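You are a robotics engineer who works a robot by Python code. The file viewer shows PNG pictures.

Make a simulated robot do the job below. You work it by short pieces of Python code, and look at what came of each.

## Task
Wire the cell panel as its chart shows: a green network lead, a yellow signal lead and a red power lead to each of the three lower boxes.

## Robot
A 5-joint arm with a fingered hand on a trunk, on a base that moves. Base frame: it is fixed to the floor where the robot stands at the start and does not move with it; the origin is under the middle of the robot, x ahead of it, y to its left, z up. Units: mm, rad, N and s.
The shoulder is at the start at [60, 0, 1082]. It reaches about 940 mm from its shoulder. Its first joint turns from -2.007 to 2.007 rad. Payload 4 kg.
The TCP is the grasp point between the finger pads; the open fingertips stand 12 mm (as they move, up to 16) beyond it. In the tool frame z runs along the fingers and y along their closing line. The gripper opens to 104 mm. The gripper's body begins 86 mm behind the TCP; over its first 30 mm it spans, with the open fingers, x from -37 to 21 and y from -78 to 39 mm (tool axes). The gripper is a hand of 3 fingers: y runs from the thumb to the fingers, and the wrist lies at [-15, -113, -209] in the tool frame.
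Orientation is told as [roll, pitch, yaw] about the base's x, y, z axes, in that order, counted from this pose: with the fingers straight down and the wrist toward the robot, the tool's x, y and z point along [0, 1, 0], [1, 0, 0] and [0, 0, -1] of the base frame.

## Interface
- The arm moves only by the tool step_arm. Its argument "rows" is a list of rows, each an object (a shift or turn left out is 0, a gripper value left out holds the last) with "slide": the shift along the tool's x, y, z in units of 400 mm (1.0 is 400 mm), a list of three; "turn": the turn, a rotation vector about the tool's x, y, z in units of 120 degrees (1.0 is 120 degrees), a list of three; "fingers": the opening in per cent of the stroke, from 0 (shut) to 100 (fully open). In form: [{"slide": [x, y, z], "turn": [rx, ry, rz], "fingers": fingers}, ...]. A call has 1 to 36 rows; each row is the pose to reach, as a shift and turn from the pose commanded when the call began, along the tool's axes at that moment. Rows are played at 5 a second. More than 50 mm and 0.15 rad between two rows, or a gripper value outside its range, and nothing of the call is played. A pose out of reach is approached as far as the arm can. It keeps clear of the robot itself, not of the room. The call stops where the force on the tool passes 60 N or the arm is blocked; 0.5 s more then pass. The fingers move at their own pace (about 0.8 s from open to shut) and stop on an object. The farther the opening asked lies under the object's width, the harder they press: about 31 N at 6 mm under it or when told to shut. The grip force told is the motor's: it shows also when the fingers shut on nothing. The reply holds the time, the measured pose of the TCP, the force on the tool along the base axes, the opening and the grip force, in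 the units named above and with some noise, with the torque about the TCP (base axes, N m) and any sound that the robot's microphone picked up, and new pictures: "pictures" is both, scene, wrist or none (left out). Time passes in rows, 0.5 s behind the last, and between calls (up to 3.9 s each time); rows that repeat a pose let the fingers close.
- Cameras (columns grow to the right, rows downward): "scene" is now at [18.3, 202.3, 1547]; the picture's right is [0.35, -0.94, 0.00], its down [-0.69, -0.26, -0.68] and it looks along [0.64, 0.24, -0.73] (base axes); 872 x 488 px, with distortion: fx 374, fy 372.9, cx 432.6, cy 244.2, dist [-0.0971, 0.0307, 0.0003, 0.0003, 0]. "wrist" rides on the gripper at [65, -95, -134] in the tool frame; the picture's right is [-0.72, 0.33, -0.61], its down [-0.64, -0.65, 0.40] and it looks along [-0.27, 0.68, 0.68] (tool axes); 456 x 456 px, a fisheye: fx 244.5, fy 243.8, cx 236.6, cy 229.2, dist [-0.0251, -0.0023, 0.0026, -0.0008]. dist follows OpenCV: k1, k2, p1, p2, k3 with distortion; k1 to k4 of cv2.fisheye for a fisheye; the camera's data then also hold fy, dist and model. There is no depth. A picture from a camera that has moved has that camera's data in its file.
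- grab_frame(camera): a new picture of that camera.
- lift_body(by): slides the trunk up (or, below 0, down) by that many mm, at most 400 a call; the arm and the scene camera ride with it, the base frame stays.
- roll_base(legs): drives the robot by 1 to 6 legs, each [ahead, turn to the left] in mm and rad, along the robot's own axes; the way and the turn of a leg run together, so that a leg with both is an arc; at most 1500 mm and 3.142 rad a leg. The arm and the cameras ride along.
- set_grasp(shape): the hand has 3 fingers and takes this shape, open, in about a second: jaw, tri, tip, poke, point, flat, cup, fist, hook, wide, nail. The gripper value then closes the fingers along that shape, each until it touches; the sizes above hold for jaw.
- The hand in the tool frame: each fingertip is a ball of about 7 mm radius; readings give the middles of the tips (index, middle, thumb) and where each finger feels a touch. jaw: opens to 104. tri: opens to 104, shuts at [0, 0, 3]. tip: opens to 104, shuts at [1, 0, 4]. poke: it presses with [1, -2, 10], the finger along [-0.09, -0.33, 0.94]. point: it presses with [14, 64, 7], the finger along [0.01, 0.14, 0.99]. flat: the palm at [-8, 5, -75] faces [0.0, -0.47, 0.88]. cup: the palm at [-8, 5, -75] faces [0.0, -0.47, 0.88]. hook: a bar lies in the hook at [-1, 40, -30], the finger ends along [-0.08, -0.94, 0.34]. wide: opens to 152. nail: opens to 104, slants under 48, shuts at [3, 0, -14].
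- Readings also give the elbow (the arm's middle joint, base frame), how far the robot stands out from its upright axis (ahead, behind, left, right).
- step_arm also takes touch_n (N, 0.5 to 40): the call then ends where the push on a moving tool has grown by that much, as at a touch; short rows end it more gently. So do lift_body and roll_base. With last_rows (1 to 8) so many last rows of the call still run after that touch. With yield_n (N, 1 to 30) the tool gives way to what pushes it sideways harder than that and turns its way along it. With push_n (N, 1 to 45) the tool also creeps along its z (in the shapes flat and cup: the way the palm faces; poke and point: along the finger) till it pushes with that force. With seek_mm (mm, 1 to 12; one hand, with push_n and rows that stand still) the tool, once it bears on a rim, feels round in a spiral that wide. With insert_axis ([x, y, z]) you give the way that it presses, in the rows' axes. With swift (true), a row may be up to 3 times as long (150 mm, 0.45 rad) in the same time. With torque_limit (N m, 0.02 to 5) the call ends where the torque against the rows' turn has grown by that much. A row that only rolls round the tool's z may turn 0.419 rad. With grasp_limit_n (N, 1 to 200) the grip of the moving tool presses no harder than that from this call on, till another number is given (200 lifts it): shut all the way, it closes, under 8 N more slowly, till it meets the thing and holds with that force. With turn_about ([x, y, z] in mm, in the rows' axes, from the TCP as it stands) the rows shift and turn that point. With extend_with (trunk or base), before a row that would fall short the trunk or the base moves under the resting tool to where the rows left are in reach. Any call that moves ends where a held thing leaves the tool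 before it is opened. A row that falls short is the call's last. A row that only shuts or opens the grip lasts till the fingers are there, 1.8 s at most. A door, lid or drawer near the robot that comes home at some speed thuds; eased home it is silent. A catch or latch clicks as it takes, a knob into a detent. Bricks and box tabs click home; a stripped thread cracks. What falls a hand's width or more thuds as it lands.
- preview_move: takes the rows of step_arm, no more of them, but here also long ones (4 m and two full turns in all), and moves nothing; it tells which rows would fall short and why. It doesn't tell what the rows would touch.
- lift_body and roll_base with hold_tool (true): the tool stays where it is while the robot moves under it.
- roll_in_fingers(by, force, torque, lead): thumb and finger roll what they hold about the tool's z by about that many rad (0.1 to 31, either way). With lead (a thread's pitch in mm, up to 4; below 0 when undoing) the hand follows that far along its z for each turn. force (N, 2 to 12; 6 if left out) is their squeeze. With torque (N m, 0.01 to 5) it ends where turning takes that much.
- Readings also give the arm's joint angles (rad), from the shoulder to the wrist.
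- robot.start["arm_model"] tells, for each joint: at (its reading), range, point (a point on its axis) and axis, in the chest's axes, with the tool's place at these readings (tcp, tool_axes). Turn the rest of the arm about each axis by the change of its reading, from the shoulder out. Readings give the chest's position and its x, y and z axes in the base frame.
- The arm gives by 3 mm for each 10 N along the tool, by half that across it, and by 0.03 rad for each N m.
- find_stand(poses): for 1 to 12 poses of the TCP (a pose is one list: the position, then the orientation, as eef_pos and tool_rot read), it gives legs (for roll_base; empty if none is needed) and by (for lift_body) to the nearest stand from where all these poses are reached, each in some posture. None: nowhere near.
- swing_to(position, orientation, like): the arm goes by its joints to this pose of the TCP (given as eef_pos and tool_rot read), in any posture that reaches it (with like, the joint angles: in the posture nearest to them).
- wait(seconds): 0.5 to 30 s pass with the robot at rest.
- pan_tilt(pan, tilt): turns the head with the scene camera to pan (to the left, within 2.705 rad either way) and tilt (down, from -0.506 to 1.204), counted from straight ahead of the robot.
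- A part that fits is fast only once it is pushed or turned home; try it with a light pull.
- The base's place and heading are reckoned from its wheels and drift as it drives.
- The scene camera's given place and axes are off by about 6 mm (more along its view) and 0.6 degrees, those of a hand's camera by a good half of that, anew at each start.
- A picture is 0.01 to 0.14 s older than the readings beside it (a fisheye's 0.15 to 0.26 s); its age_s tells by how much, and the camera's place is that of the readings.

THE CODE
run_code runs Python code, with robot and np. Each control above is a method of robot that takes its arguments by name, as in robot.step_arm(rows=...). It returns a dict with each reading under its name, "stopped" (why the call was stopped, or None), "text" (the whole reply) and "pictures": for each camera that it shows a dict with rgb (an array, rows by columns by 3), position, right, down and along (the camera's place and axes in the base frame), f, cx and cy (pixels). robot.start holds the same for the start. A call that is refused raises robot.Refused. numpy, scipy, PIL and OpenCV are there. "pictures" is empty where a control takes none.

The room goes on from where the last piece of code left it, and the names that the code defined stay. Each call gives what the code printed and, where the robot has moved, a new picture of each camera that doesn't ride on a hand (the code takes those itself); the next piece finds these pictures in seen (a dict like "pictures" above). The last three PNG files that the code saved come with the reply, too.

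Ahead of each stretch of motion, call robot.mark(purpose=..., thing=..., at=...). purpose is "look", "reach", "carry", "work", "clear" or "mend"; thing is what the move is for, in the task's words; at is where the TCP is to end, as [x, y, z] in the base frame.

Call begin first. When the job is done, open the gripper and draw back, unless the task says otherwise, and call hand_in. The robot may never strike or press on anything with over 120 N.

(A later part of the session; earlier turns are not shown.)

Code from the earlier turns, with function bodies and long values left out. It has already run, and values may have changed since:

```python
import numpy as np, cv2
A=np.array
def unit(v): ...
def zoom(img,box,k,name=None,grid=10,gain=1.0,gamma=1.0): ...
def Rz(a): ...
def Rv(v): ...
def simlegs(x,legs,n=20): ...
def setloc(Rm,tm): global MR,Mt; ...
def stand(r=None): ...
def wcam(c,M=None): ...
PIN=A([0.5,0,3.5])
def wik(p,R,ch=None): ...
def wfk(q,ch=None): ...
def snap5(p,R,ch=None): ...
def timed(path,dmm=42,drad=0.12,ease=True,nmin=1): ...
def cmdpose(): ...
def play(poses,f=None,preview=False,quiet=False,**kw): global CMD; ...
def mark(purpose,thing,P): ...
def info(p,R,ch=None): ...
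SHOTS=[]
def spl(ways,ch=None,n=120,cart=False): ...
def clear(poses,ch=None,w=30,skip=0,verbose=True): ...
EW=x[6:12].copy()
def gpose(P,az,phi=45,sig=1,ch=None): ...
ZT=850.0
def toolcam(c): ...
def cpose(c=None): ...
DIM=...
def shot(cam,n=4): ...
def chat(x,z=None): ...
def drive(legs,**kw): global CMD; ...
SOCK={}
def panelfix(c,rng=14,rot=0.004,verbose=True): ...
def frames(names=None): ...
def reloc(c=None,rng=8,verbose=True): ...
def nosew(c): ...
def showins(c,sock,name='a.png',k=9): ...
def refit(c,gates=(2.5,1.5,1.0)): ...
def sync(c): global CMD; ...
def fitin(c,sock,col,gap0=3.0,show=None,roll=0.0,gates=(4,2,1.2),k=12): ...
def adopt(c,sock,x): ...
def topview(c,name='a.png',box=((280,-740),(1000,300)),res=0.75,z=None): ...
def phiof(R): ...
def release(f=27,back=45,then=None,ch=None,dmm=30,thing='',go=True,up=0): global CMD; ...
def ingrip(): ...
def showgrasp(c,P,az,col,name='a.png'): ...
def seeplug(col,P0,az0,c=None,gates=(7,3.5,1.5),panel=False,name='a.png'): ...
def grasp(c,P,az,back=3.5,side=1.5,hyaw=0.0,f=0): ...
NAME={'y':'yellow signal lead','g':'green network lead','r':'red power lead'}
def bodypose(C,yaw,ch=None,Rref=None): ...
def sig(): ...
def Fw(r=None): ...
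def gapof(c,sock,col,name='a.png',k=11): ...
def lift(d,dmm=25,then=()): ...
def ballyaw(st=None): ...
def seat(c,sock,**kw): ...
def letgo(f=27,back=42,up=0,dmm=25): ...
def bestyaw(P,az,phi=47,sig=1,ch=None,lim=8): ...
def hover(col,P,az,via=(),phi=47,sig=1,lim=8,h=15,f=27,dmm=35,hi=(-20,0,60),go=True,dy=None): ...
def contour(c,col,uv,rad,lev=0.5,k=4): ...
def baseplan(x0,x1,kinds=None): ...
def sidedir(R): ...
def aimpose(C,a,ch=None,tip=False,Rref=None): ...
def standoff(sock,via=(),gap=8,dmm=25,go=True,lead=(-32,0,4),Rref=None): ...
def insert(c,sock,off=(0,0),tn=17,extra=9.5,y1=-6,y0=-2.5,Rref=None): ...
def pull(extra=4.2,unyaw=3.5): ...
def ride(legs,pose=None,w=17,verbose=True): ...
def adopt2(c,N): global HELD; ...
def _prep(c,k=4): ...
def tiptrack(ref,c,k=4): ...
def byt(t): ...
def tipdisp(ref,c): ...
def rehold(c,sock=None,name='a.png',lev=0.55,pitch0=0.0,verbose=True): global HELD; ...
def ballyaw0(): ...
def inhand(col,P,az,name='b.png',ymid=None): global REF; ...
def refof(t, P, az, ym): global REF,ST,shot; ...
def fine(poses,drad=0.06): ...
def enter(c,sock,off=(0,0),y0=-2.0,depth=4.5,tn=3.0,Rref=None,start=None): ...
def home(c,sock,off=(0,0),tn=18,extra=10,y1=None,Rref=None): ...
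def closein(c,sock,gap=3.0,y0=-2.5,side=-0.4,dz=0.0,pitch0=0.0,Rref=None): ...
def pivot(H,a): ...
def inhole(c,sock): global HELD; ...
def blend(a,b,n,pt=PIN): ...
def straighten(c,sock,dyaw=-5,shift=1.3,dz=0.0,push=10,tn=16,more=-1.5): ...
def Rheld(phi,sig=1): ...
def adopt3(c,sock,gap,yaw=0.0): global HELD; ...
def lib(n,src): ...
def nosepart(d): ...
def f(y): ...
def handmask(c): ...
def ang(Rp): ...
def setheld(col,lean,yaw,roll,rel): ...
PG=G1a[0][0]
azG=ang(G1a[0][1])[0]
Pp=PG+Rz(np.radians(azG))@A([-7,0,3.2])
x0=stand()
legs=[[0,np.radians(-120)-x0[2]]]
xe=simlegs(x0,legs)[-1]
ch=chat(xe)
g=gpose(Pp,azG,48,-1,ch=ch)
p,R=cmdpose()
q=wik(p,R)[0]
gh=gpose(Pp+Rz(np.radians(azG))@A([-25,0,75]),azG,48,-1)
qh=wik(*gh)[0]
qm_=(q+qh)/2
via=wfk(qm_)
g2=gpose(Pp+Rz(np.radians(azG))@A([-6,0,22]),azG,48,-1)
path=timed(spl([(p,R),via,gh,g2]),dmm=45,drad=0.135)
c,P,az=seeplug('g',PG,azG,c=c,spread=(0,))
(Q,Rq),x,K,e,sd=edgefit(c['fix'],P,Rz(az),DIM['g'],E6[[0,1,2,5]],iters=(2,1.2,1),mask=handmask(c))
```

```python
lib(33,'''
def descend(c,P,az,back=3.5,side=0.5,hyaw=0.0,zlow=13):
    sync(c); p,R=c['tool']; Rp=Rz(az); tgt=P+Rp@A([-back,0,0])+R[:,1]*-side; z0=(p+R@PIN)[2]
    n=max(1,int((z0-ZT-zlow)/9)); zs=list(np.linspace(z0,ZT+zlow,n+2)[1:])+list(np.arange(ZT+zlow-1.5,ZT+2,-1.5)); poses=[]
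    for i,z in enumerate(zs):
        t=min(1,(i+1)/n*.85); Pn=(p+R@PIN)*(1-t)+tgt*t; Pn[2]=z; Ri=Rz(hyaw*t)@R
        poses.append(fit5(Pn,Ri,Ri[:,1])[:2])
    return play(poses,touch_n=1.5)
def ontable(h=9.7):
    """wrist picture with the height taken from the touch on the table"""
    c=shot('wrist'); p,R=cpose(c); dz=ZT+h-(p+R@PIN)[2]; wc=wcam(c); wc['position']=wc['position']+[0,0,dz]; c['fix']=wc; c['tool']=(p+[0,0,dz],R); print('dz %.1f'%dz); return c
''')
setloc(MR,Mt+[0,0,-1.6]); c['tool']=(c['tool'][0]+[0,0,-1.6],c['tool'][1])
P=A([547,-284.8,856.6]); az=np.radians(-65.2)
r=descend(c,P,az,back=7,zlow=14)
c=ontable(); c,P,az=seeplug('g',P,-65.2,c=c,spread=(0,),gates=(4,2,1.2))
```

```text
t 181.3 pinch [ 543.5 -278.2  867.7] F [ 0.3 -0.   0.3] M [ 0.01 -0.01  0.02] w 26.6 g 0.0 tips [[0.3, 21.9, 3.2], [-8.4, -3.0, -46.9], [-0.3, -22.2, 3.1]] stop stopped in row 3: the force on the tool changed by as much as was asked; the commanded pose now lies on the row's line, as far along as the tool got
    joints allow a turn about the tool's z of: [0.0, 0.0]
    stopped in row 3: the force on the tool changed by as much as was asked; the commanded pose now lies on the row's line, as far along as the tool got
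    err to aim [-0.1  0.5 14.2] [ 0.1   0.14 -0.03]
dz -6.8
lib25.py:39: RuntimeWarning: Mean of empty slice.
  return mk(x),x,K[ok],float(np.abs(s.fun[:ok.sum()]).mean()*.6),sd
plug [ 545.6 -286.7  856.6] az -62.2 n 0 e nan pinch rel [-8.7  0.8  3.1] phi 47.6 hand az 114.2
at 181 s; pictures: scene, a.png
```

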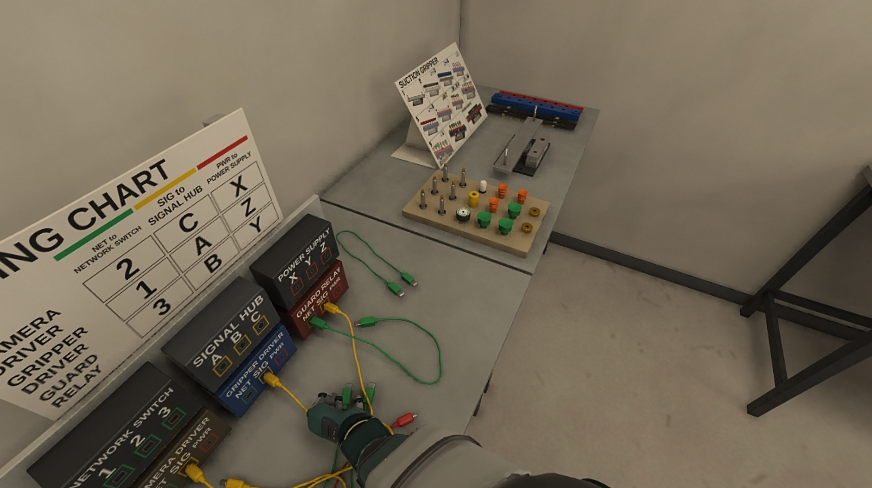

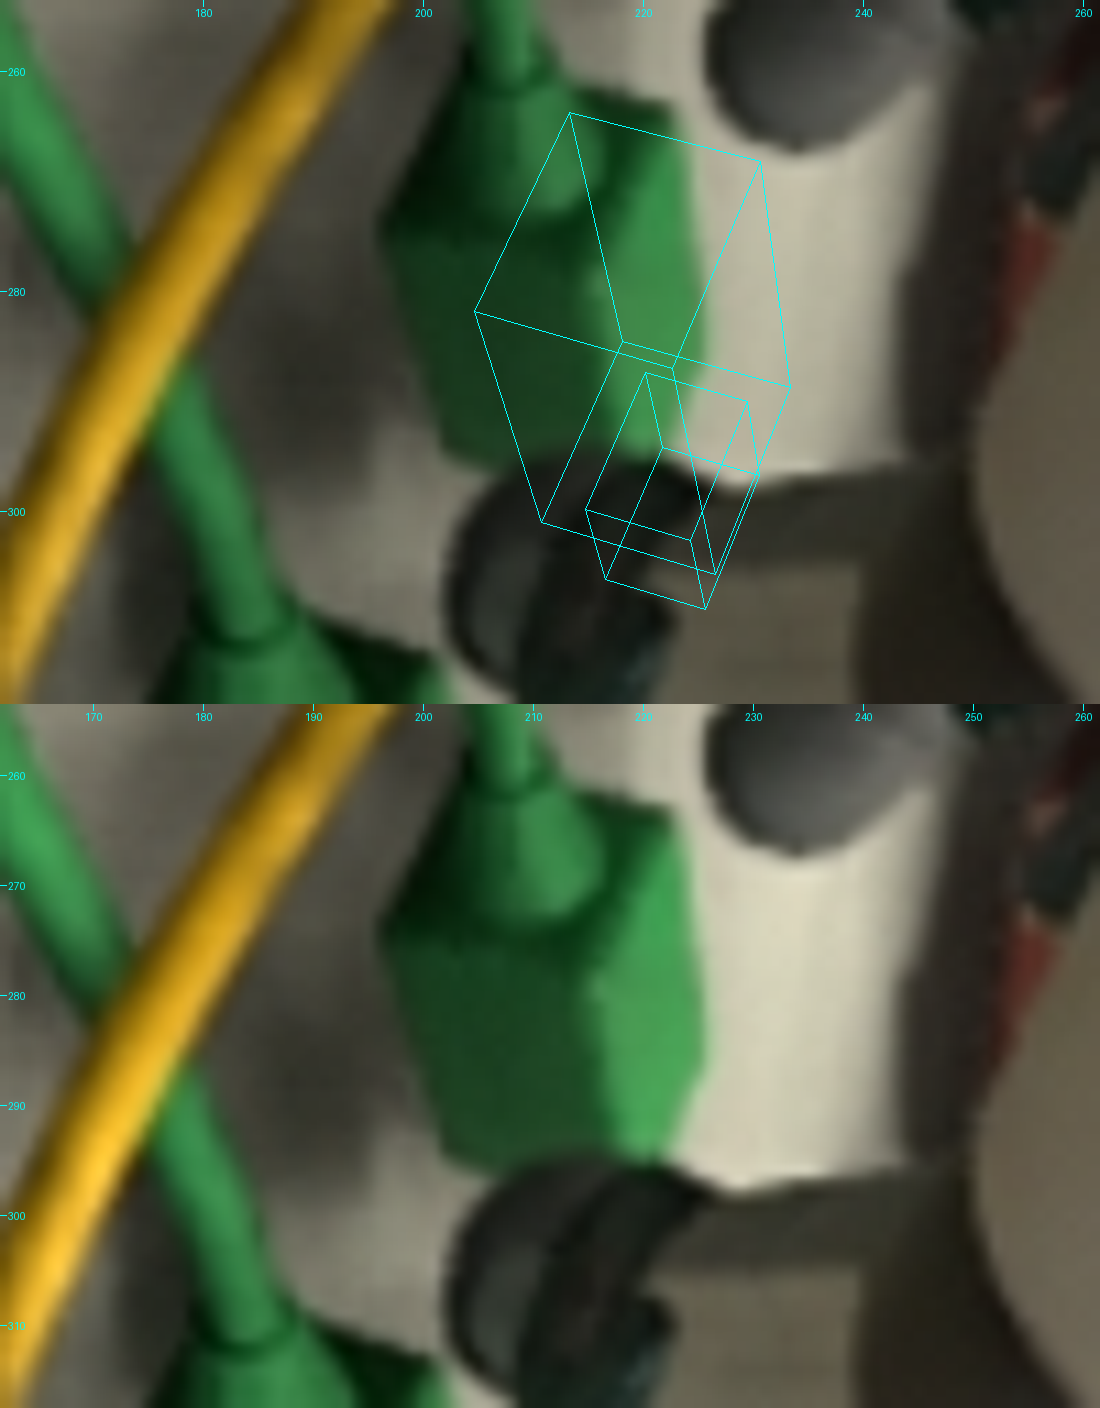

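```python
c=shot('wrist'); zoom(c,(0,0,456,456),2,'b.png',grid=50,gain=1.3)
c,P,az=seeplug('g',[547,-284.8],-65.2,c=c,spread=(0,),gates=(5,2.5,1.2))
d_=dict(c); reloc(d_); setloc(*c['M']); _=seeplug('g',[549,-286],-65.2,c=d_,spread=(0,),gates=(5,2.5,1.2),name='c.png')
```

```text
plug [ 547.1 -285.6  856.6] az -68.2 n 66 e 0.29 pinch rel [-8.2 -2.1  9.9] phi 47.6 hand az 114.2
panel n 259 med px 0.05 shift [ 0.6 -0.3  1.1] rot [-0.11 -0.18  0.  ] sd [0.19 0.25 0.71]
plug [ 553.3 -288.6  856.6] az -65.1 n 52 e 0.17 pinch rel [-13.   -5.3  11.5] phi 47.7 hand az 114.2
at 181 s; pictures: b.png, a.png, c.png
```

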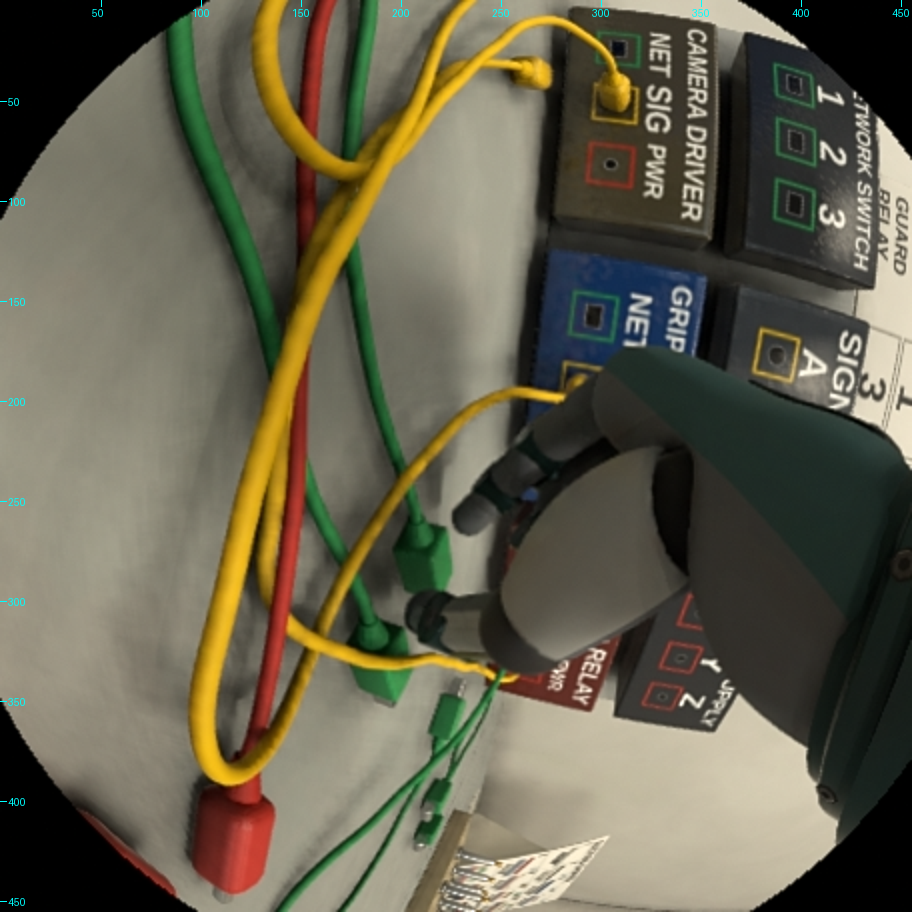

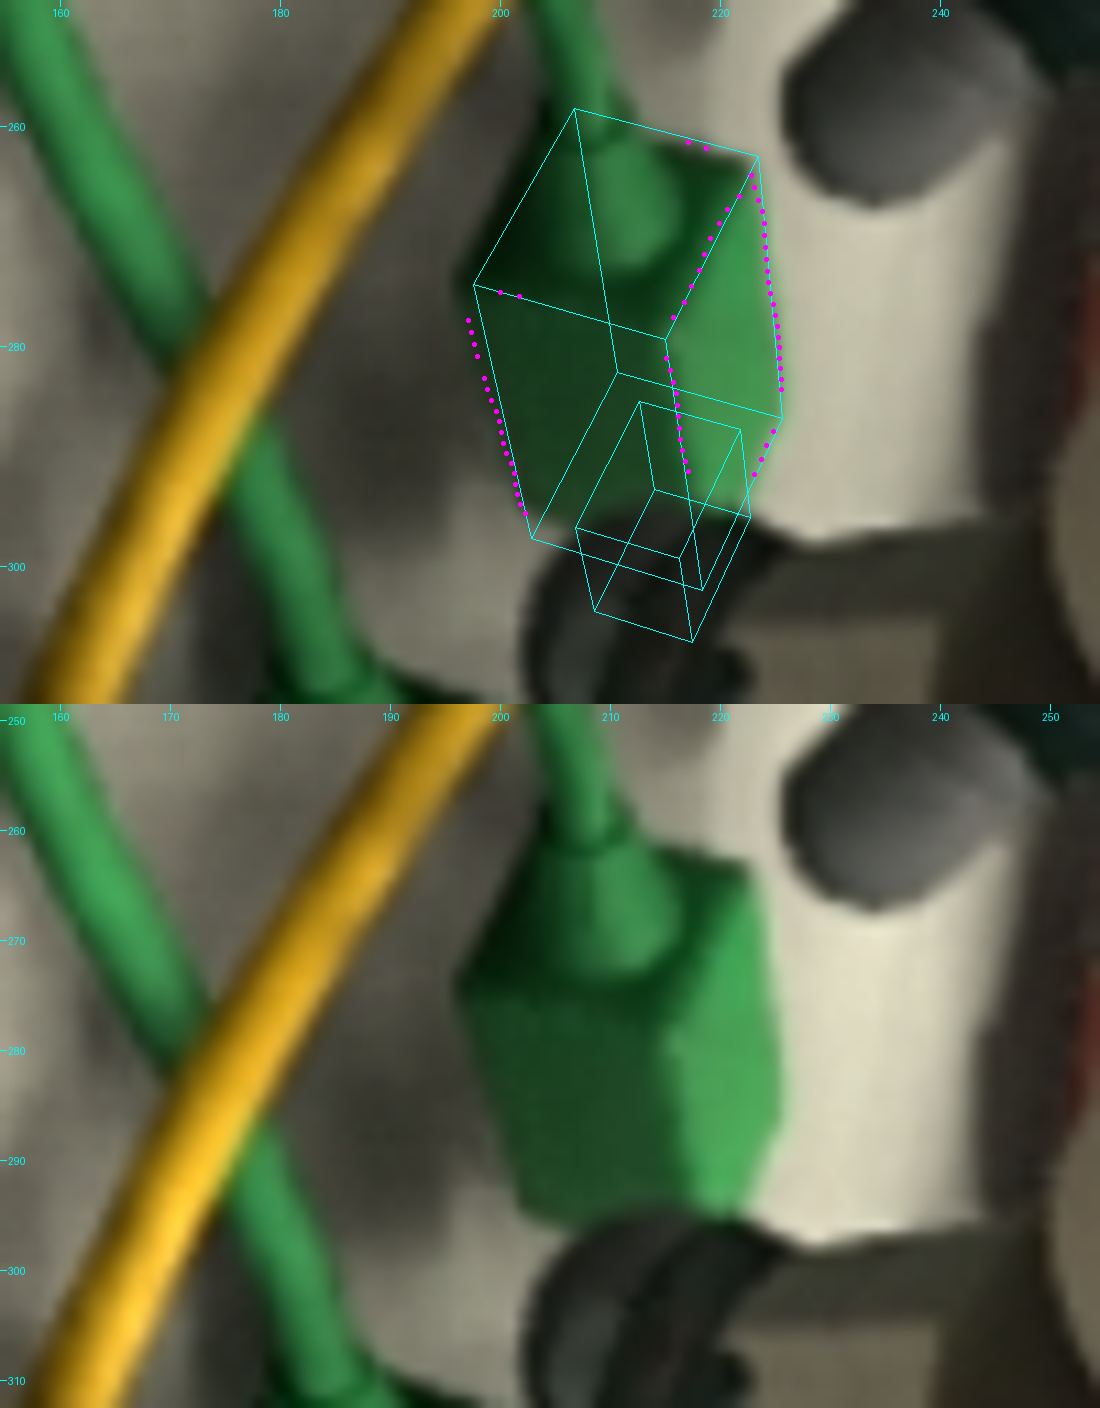

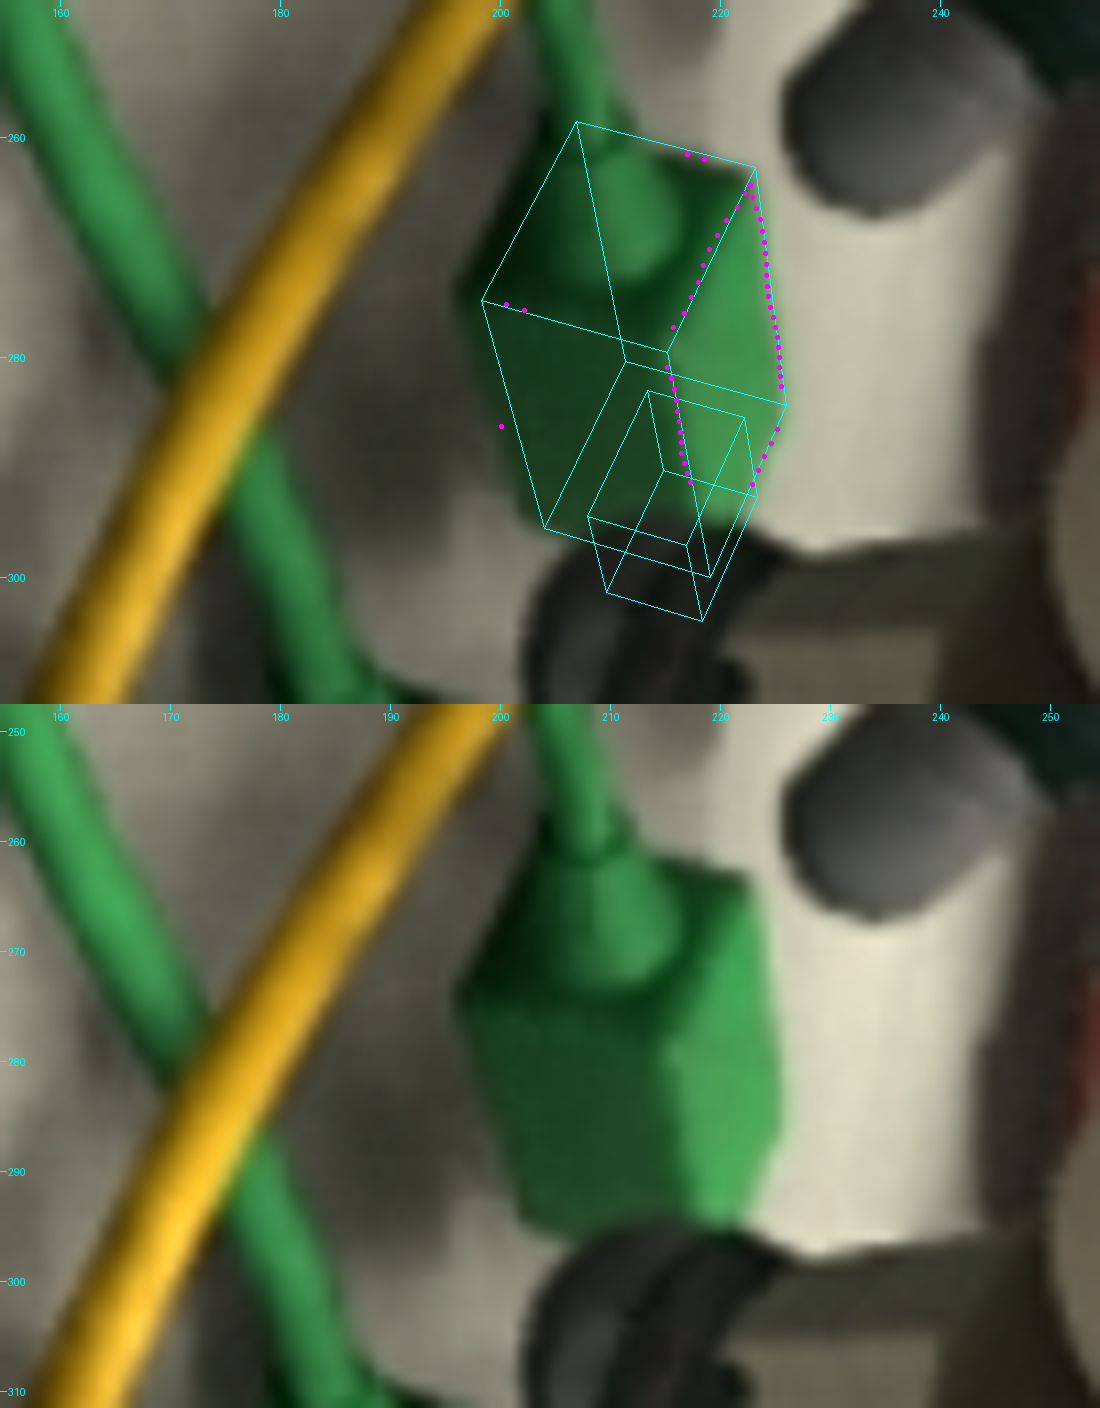

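```python
views=[]
for cc in SHOTS:
    if cc['model']!='fisheye' or 'fix' not in cc: continue
    t=cc['st']['clock']
    if 132<t<134: views.append((cc,[576.3,-408.9],39,0))
    if 141<t<142: views.append((cc,[575.8,-404.2],17.5,0))
    if 145<t<146: views.append((cc,[575.6,-403.8],19.3,0))
    if 139<t<148 and not 145<t<146: views.append((cc,[604.35,-442.3],40.6,0))
    if 179<t<180.5: views.append((cc,[548,-285.5],-65.2,1))
views.append((c,[546.5,-285],-66,1))
def score(L,W,H,show=False):
    d=dict(DIM['g'],L=L,W=W,H=H); out=[]
    for cc,P,a,fz in views:
        (Q,Rq),x,K,e,sd=edgefit(cc['fix'],A([P[0],P[1],ZT+H/2]),Rz(np.radians(a)),d,E6[[0,1,5,2]],iters=(2.5,1.3,1.3),prior=A([9,9,1,1.5 if fz else .4]),mask=handmask(cc),nose=False); out.append(e)
        if show: print(Q.round(1),ang(Rq),len(K),round(e,2))
    return np.mean(out)
for H in (13.2,13.7,14.2,14.7): print(H,[[round(score(L,W,H),3) for W in (15.5,16,16.5)] for L in (29.2,29.8)])
```

```text
13.2 [[np.float64(0.233), np.float64(0.227), np.float64(0.242)], [np.float64(0.221), np.float64(0.215), np.float64(0.23)]]
13.7 [[np.float64(0.199), np.float64(0.191), np.float64(0.215)], [np.float64(0.192), np.float64(0.184), np.float64(0.206)]]
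14.2 [[np.float64(0.156), np.float64(0.158), np.float64(0.204)], [np.float64(0.154), np.float64(0.152), np.float64(0.197)]]
14.7 [[np.float64(0.141), np.float64(0.165), np.float64(0.213)], [np.float64(0.14), np.float64(0.16), np.float64(0.21)]]
at 181 s; pictures: none, as the robot has not moved
```

```python
print([[round(score(29.8,W,H),3) for W in (15.2,15.6,15.9)] for H in (14.2,14.5,14.9,15.3)])
DIM['g'].update(L=29.8,W=15.7,H=14.4); score(29.8,15.7,14.4,True)
c,P,az=seeplug('g',[546.5,-285],-65.5,c=c,spread=(0,),gates=(5,2.5,1.2))
```

```text
[[np.float64(0.174), np.float64(0.15), np.float64(0.146)], [np.float64(0.159), np.float64(0.136), np.float64(0.143)], [np.float64(0.156), np.float64(0.147), np.float64(0.164)], [np.float64(0.176), np.float64(0.176), np.float64(0.193)]]
[ 576.3 -408.6  857.2] [40.3  0.   0. ] 73 0.19
[ 603.9 -441.4  857.1] [39.3  0.   0. ] 76 0.11
[ 575.2 -403.5  857.1] [17.1  0.   0. ] 65 0.15
[ 603.7 -441.3  857.3] [39.5  0.   0. ] 85 0.1
[ 575.3 -403.3  857.2] [18.7  0.   0. ] 45 0.13
[ 603.8 -441.5  857.1] [39.4  0.   0. ] 85 0.11
[ 546.4 -284.1  858. ] [-64.   0.   0.] 93 0.16
[ 544.  -282.9  857.4] [-65.2   0.    0. ] 75 0.16
plug [ 544.4 -283.2  857.2] az -65.0 n 75 e 0.15 pinch rel [-5.  -0.1  9.3] phi 47.6 hand az 114.2
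at 181 s; pictures: a.png
```

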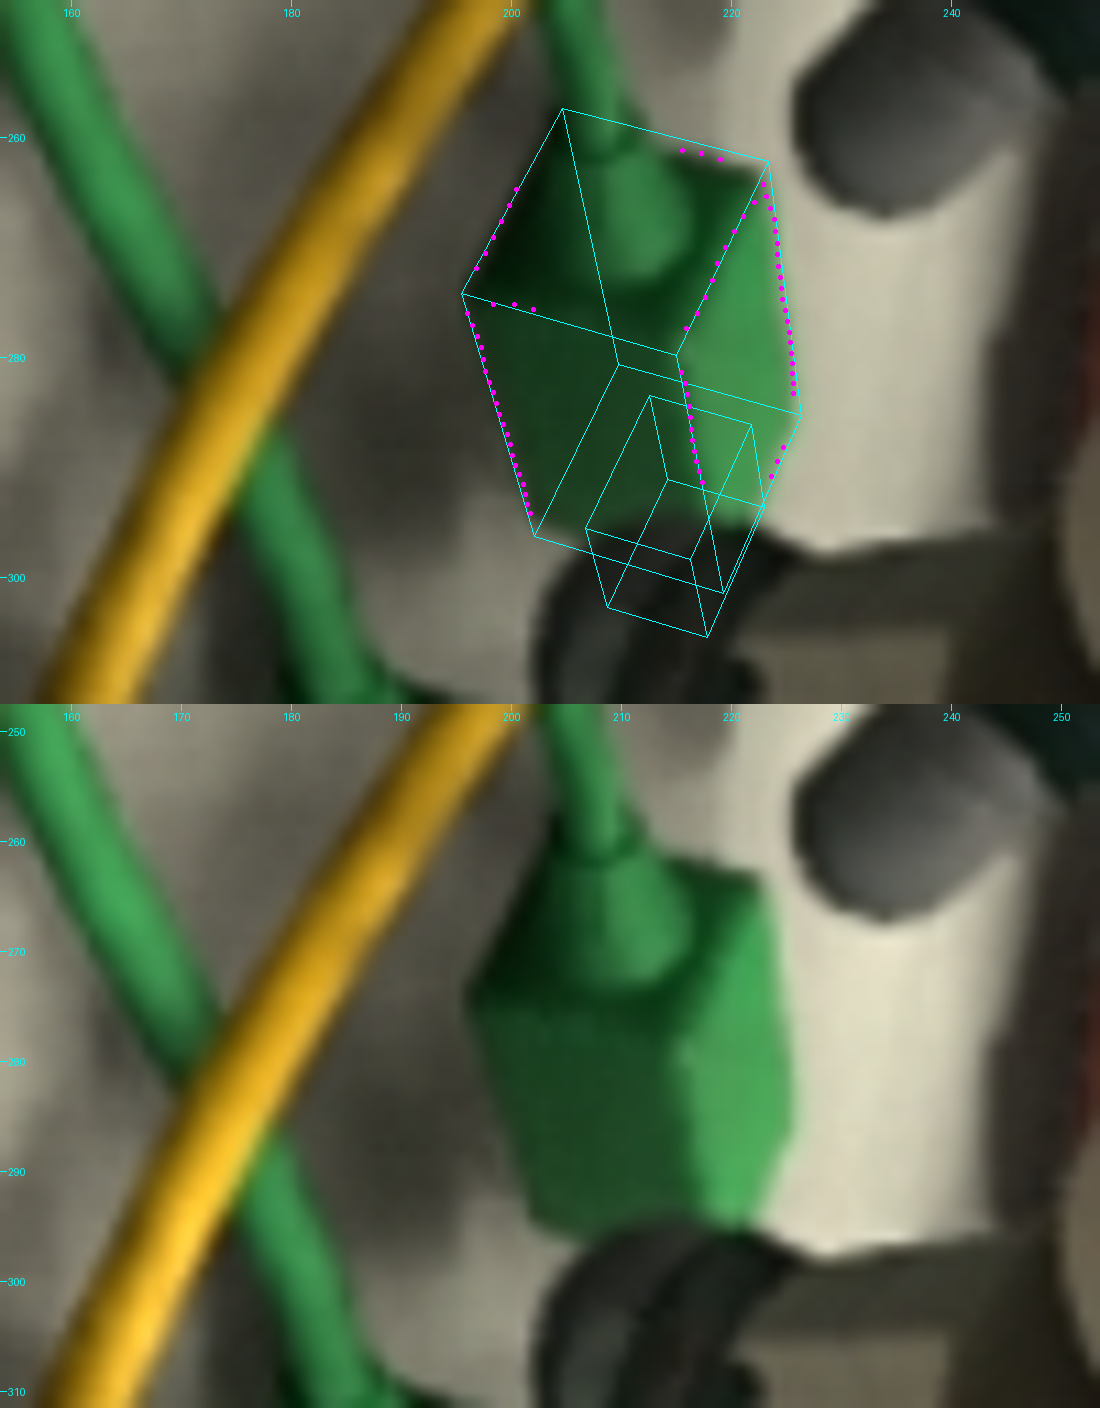

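```python
lib(34,'''
def descend(c,P,az,back=3.5,side=0.5,hyaw=0.0,tn=2.0):
    sync(c); p,R=c['tool']; Rp=Rz(az); tgt=P+Rp@A([-back,0,0])+R[:,1]*-side; z0=(p+R@PIN)[2]
    zs=[z0]
    while zs[-1]>ZT+3: zs.append(zs[-1]-np.clip((zs[-1]-ZT-10.5)*.4,1.5,4.5))
    poses=[]
    for z in zs[1:]:
        t=min(1,(z0-z)/max(z0-ZT-15,2)); Pn=(p+R@PIN)*(1-t)+tgt*t; Pn[2]=z; Ri=Rz(hyaw*t)@R
        poses.append(fit5(Pn,Ri,Ri[:,1])[:2])
    r=play(poses,touch_n=tn); return r['stopped'] and (wpose()[0]+R@PIN)[2]<ZT+13
def shut(lim=200,up=0.2):
    p,R=cmdpose(); return play([(p+[0,0,up],R)]*2,f=0,grasp_limit_n=lim)
''')
P=A([545.5,-284,857.2]); ok=descend(c,P,az,back=6.5,hyaw=np.radians(0.8)); print(ok)
if ok:
    c0=ontable(); c0,P,az=seeplug('g',P,-65.2,c=c0,spread=(0,),gates=(4,2,1.2),name='b.png')
    r=shut(); c=shot('wrist'); zoom(c,(185,245,265,325),10,'a.png',gain=1.8)
```

```text
t 183.8 pinch [ 540.9 -278.6  857.6] F [-0.1  0.7  1.4] M [-0.02 -0.01 -0.03] w 27.3 g 0.0 tips [[0.3, 20.6, 4.0], [-8.4, -3.0, -46.9], [-0.5, -21.4, 3.4]] stop stopped in row 9: the force on the tool changed by as much as was asked; the commanded pose now lies on the row's line, as far along as the tool got
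    touch: [-, -, [3.3, -25.4, 12.9]]
    joints allow a turn about the tool's z of: [0.0, 0.0]
    stopped in row 9: the force on the tool changed by as much as was asked; the commanded pose now lies on the row's line, as far along as the tool got
    err to aim [-1.4 -0.3  5.5] [ 0.06 -0.34 -0.1 ]
True
dz 2.6
plug [ 540.6 -278.   857.2] az -62.1 n 10 e 0.24 pinch rel [1.1 0.6 2.5] phi 49.3 hand az 114.9
t 184.9 pinch [ 542.3 -278.3  860.1] F [ 1.6 -0.3  5.6] M [-0.02 -0.08 -0.02] w 8.8 g 30.5 tips [[2.2, 10.3, 5.0], [-8.9, -3.1, -48.4], [0.3, -14.4, 3.2]] stop None
    touch: [[1.5, 8.6, 6.3], -, [-0.4, -8.6, 3.0]]
    joints allow a turn about the tool's z of: [0.0, 0.0]
    err to aim [1.4 0.3 2.3] [-0.08 -0.23  0.11]
at 185 s; pictures: scene, b.png, a.png
```

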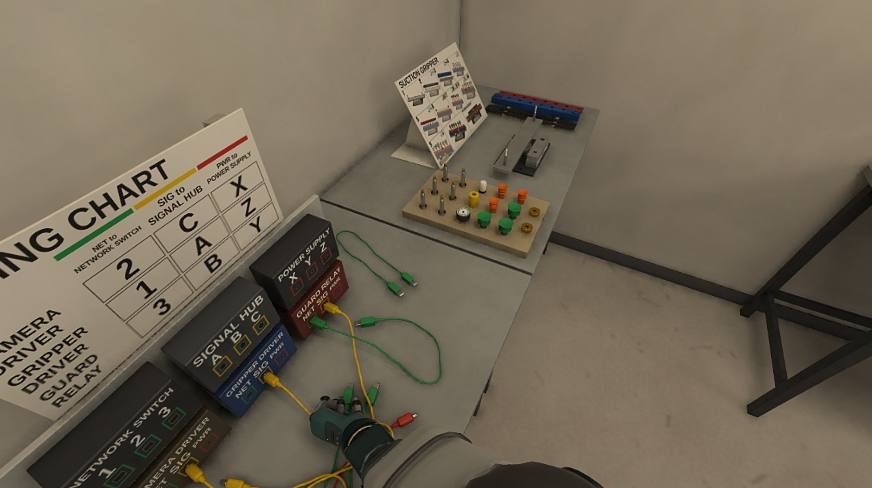

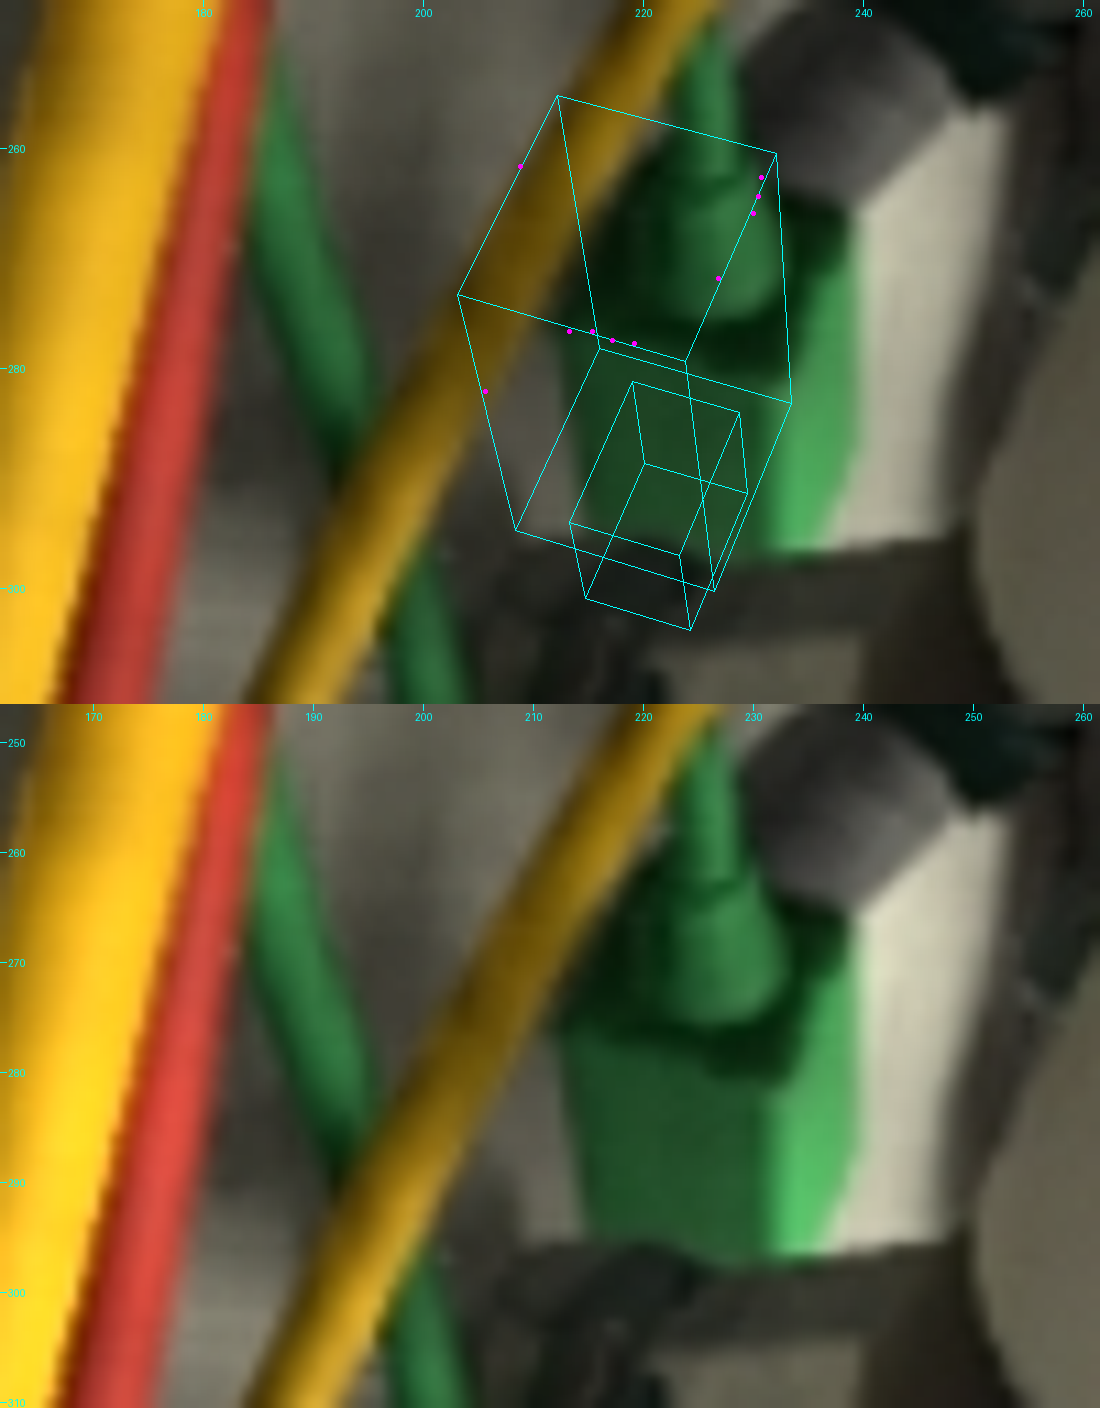

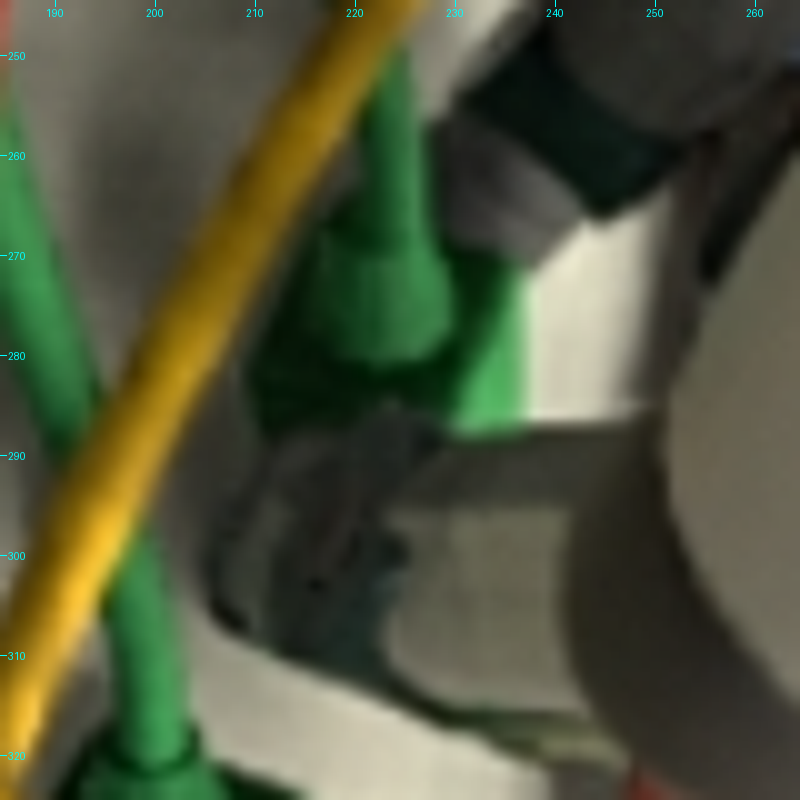

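```python
c0['fix']=wcam(c0,c0['M']); p,R=cpose(c0); dz=ZT+8.0-(p+R@PIN)[2]; c0['fix']['position']=c0['fix']['position']+[0,0,dz]; c0['tool']=(p+[0,0,dz],R); p,R=c0['tool']
best=None
for s_ in np.arange(-8,12,3.):
  for dzz in (0,1.5,3):
    P0=A([545.5,-284,857.2+dzz])+A([.84,-.54,0])*s_
    (Q,Rq),x,K,e,sd=edgefit(c0['fix'],P0,Rz(np.radians(-65)),DIM['g'],E6[[0,1,5,2]],iters=(3,2,1.2),prior=A([9,9,.03,3]),mask=handmask(c0),nose=False)
    sc=len(K)*(1-e/.8)
    if best is None or sc>best[0]: best=(sc,Q,Rq,K,e,sd)
_,Q,Rq,K,e,sd=best; print(Q,ang(Rq),len(K),e,sd,'pinch rel',Rq.T@(p+R@PIN-Q)); showbox(c0['fix'],Q,Rq,K,'b.png')
# closed
tc=toolcam(c); res=[]
for back in (5,7,9,11):
    H=fakeheld('g',49,-1,back=back,h=8); H['P'][1]=-0.5
    (Q,Rq),x,K,e,sd=edgefit(tc,H['P'],H['R'],DIM['g'],E6,iters=(3,2,1.2),prior=A([3,.7,1.5,.03,.03,.03]),mask=handmask(c),nose=False)
    HELD=dict(col='g',P=Q,R=Rq); print(back,heldinfo(),len(K),round(e,2)); res.append((len(K),Q,Rq,K))
_,Q,Rq,K=max(res,key=lambda a:a[0]); showbox(tc,Q,Rq,K,'a.png')
```

```text
[ 544.197 -281.515  860.142] [-65.2   0.    0. ] 62 0.1569652173215637 [1.177 0.742 0.018 0.303] pinch rel [-3.567 -1.133 -2.142]
5 lean 47.1 yaw -0.3 roll 0.7 pinch rel [-3.6  0.4 -0.3] 26 0.15
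7 lean 47.0 yaw -0.2 roll 0.9 pinch rel [-3.8  0.3 -0.2] 24 0.15
9 lean 48.7 yaw -0.9 roll 0.4 pinch rel [-7.8  0.8 -0.6] 28 0.2
11 lean 48.4 yaw -0.7 roll 0.4 pinch rel [-8.1  0.6 -0.5] 27 0.19
at 185 s; pictures: b.png, a.png
```

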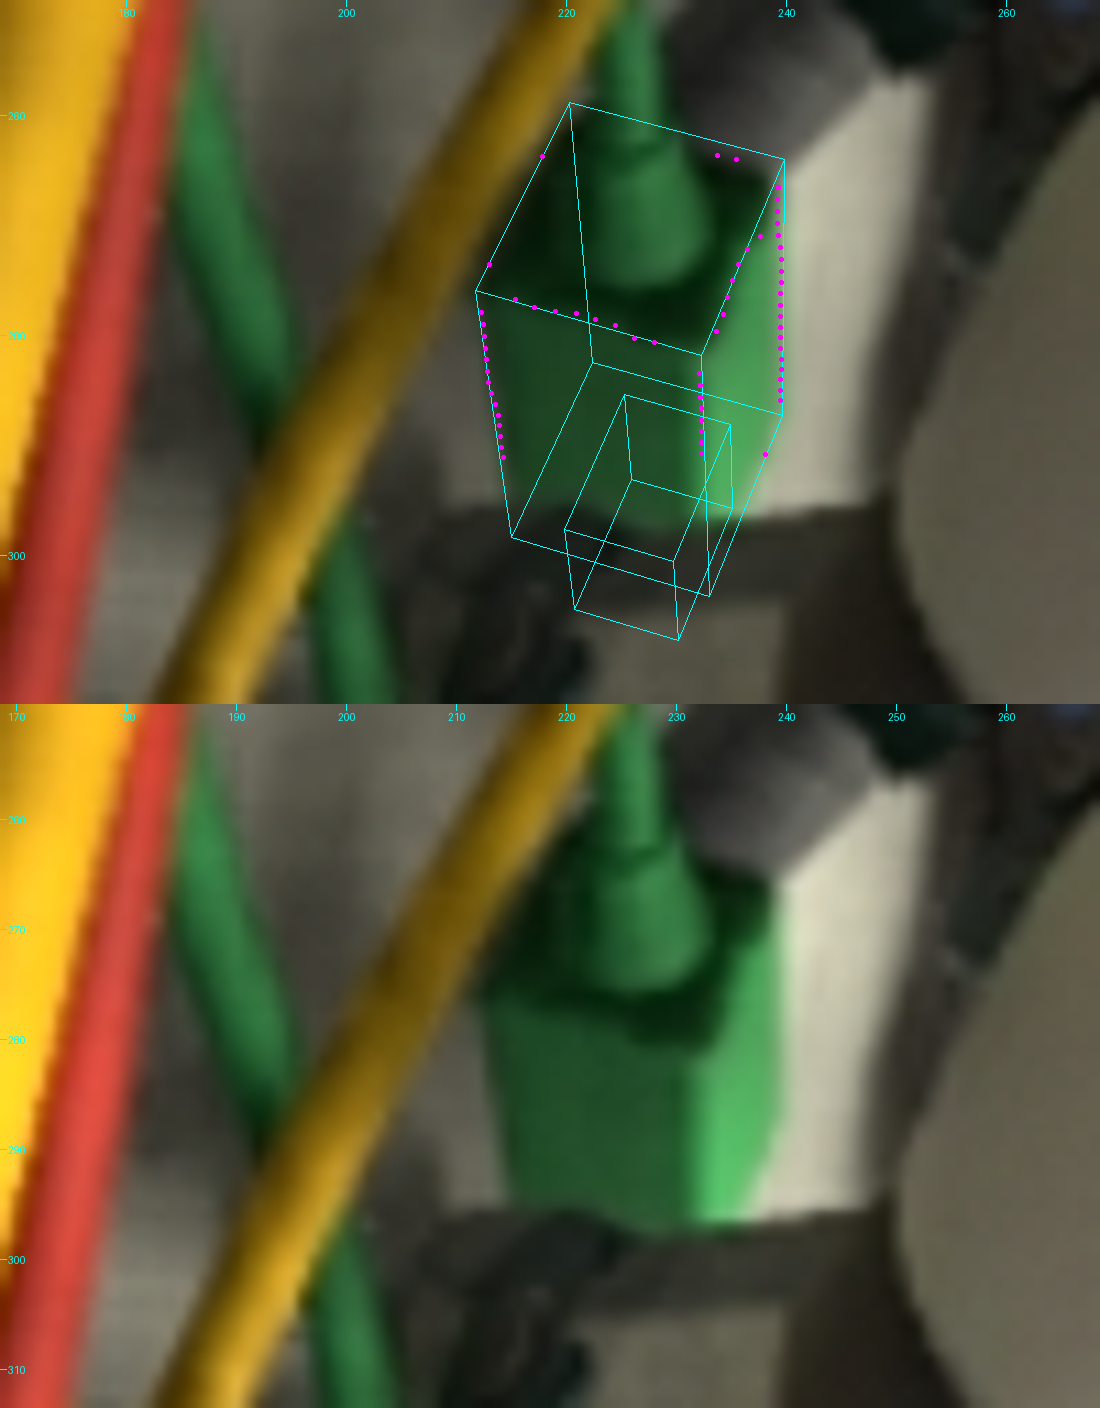

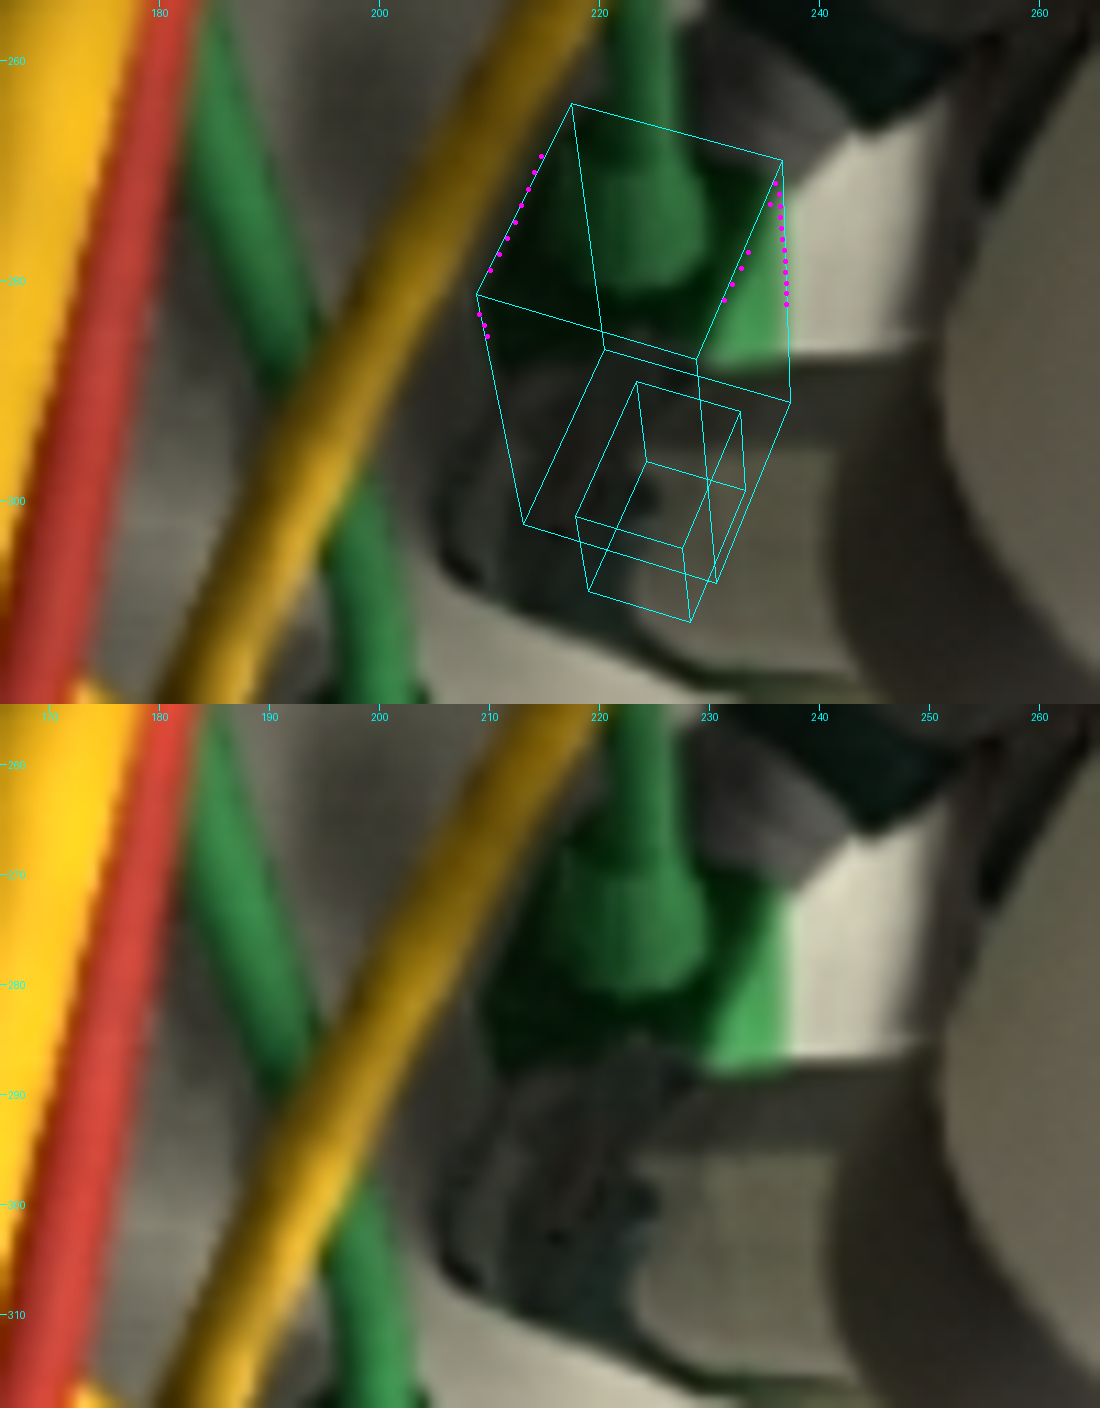

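```python
HELD=setheld('g',48.6,0,0,[-7.8,0,-0.5]) if False else dict(col='g',P=Q,R=Rq); print(heldinfo())
c['tool']=cpose(c); sync(c); p,R=cmdpose()
mark('carry',NAME['g'],SOCK['gripNET']+[-40,0,0])
a=snap5(p+A([1,-2,22]),R); b=snap5(p+A([0,-30,75]),R)
path=timed(spl([(p,R),a,b],cart=True),dmm=25); clear(path,w=17); play(path)
c=reloc(); zoom(c,(185,245,265,325),10,'a.png',gain=1.6); zoom(c,(0,0,456,456),2,'b.png',grid=50,gain=1.3); print(stand())
for v in (-690,-710,-730,-750):
    ch=chat([38,v,np.radians(-48)]); g=aim2(SOCK['gripNET']+[2,0,0],0,0,ch); print(v,np.degrees(g[2]).round(1),info(*g[:2],ch))
```

```text
lean 48.7 yaw -0.9 roll 0.4 pinch rel [-7.8  0.8 -0.6]
clear {'table': (8.8, 0, 1)} qmargin 0.21 reach 0.565
t 186.6 pinch [ 542.8 -308.   933.7] F [-0.3  1.1 -0.6] M [-0.03  0.    0.02] w 7.2 g 13.6 tips [[1.1, 9.3, 5.8], [-9.7, -1.4, -58.9], [0.0, -14.8, 2.8]] stop None
    touch: [[0.1, 6.1, 4.8], -, [0.7, -10.1, 3.3]]
    joints allow a turn about the tool's z of: [0.0, 0.0]
    err to aim [0.8 0.8 0.4] [-0.17  0.39  0.27]
panel n 262 med px 0.06 shift [-0.  -0.4 -1. ] rot [-0.15 -0.11  0.  ] sd [0.12 0.28 0.62]
[45.872 -5.458 -2.097]
-690 1.8 q [-1.62  0.99  1.25 -0.13 -1.06] err 0.000 reach 0.869 margin 0.33
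-710 4.1 q [-1.64  1.03  1.19 -0.14 -1.03] err 0.000 reach 0.884 margin 0.32
-730 6.5 q [-1.65  1.07  1.12 -0.14 -1.  ] err 0.000 reach 0.899 margin 0.30
-750 9.0 q [-1.67  1.12  1.05 -0.15 -0.96] err 0.000 reach 0.914 margin 0.29
at 187 s; pictures: scene, a.png, b.png
```

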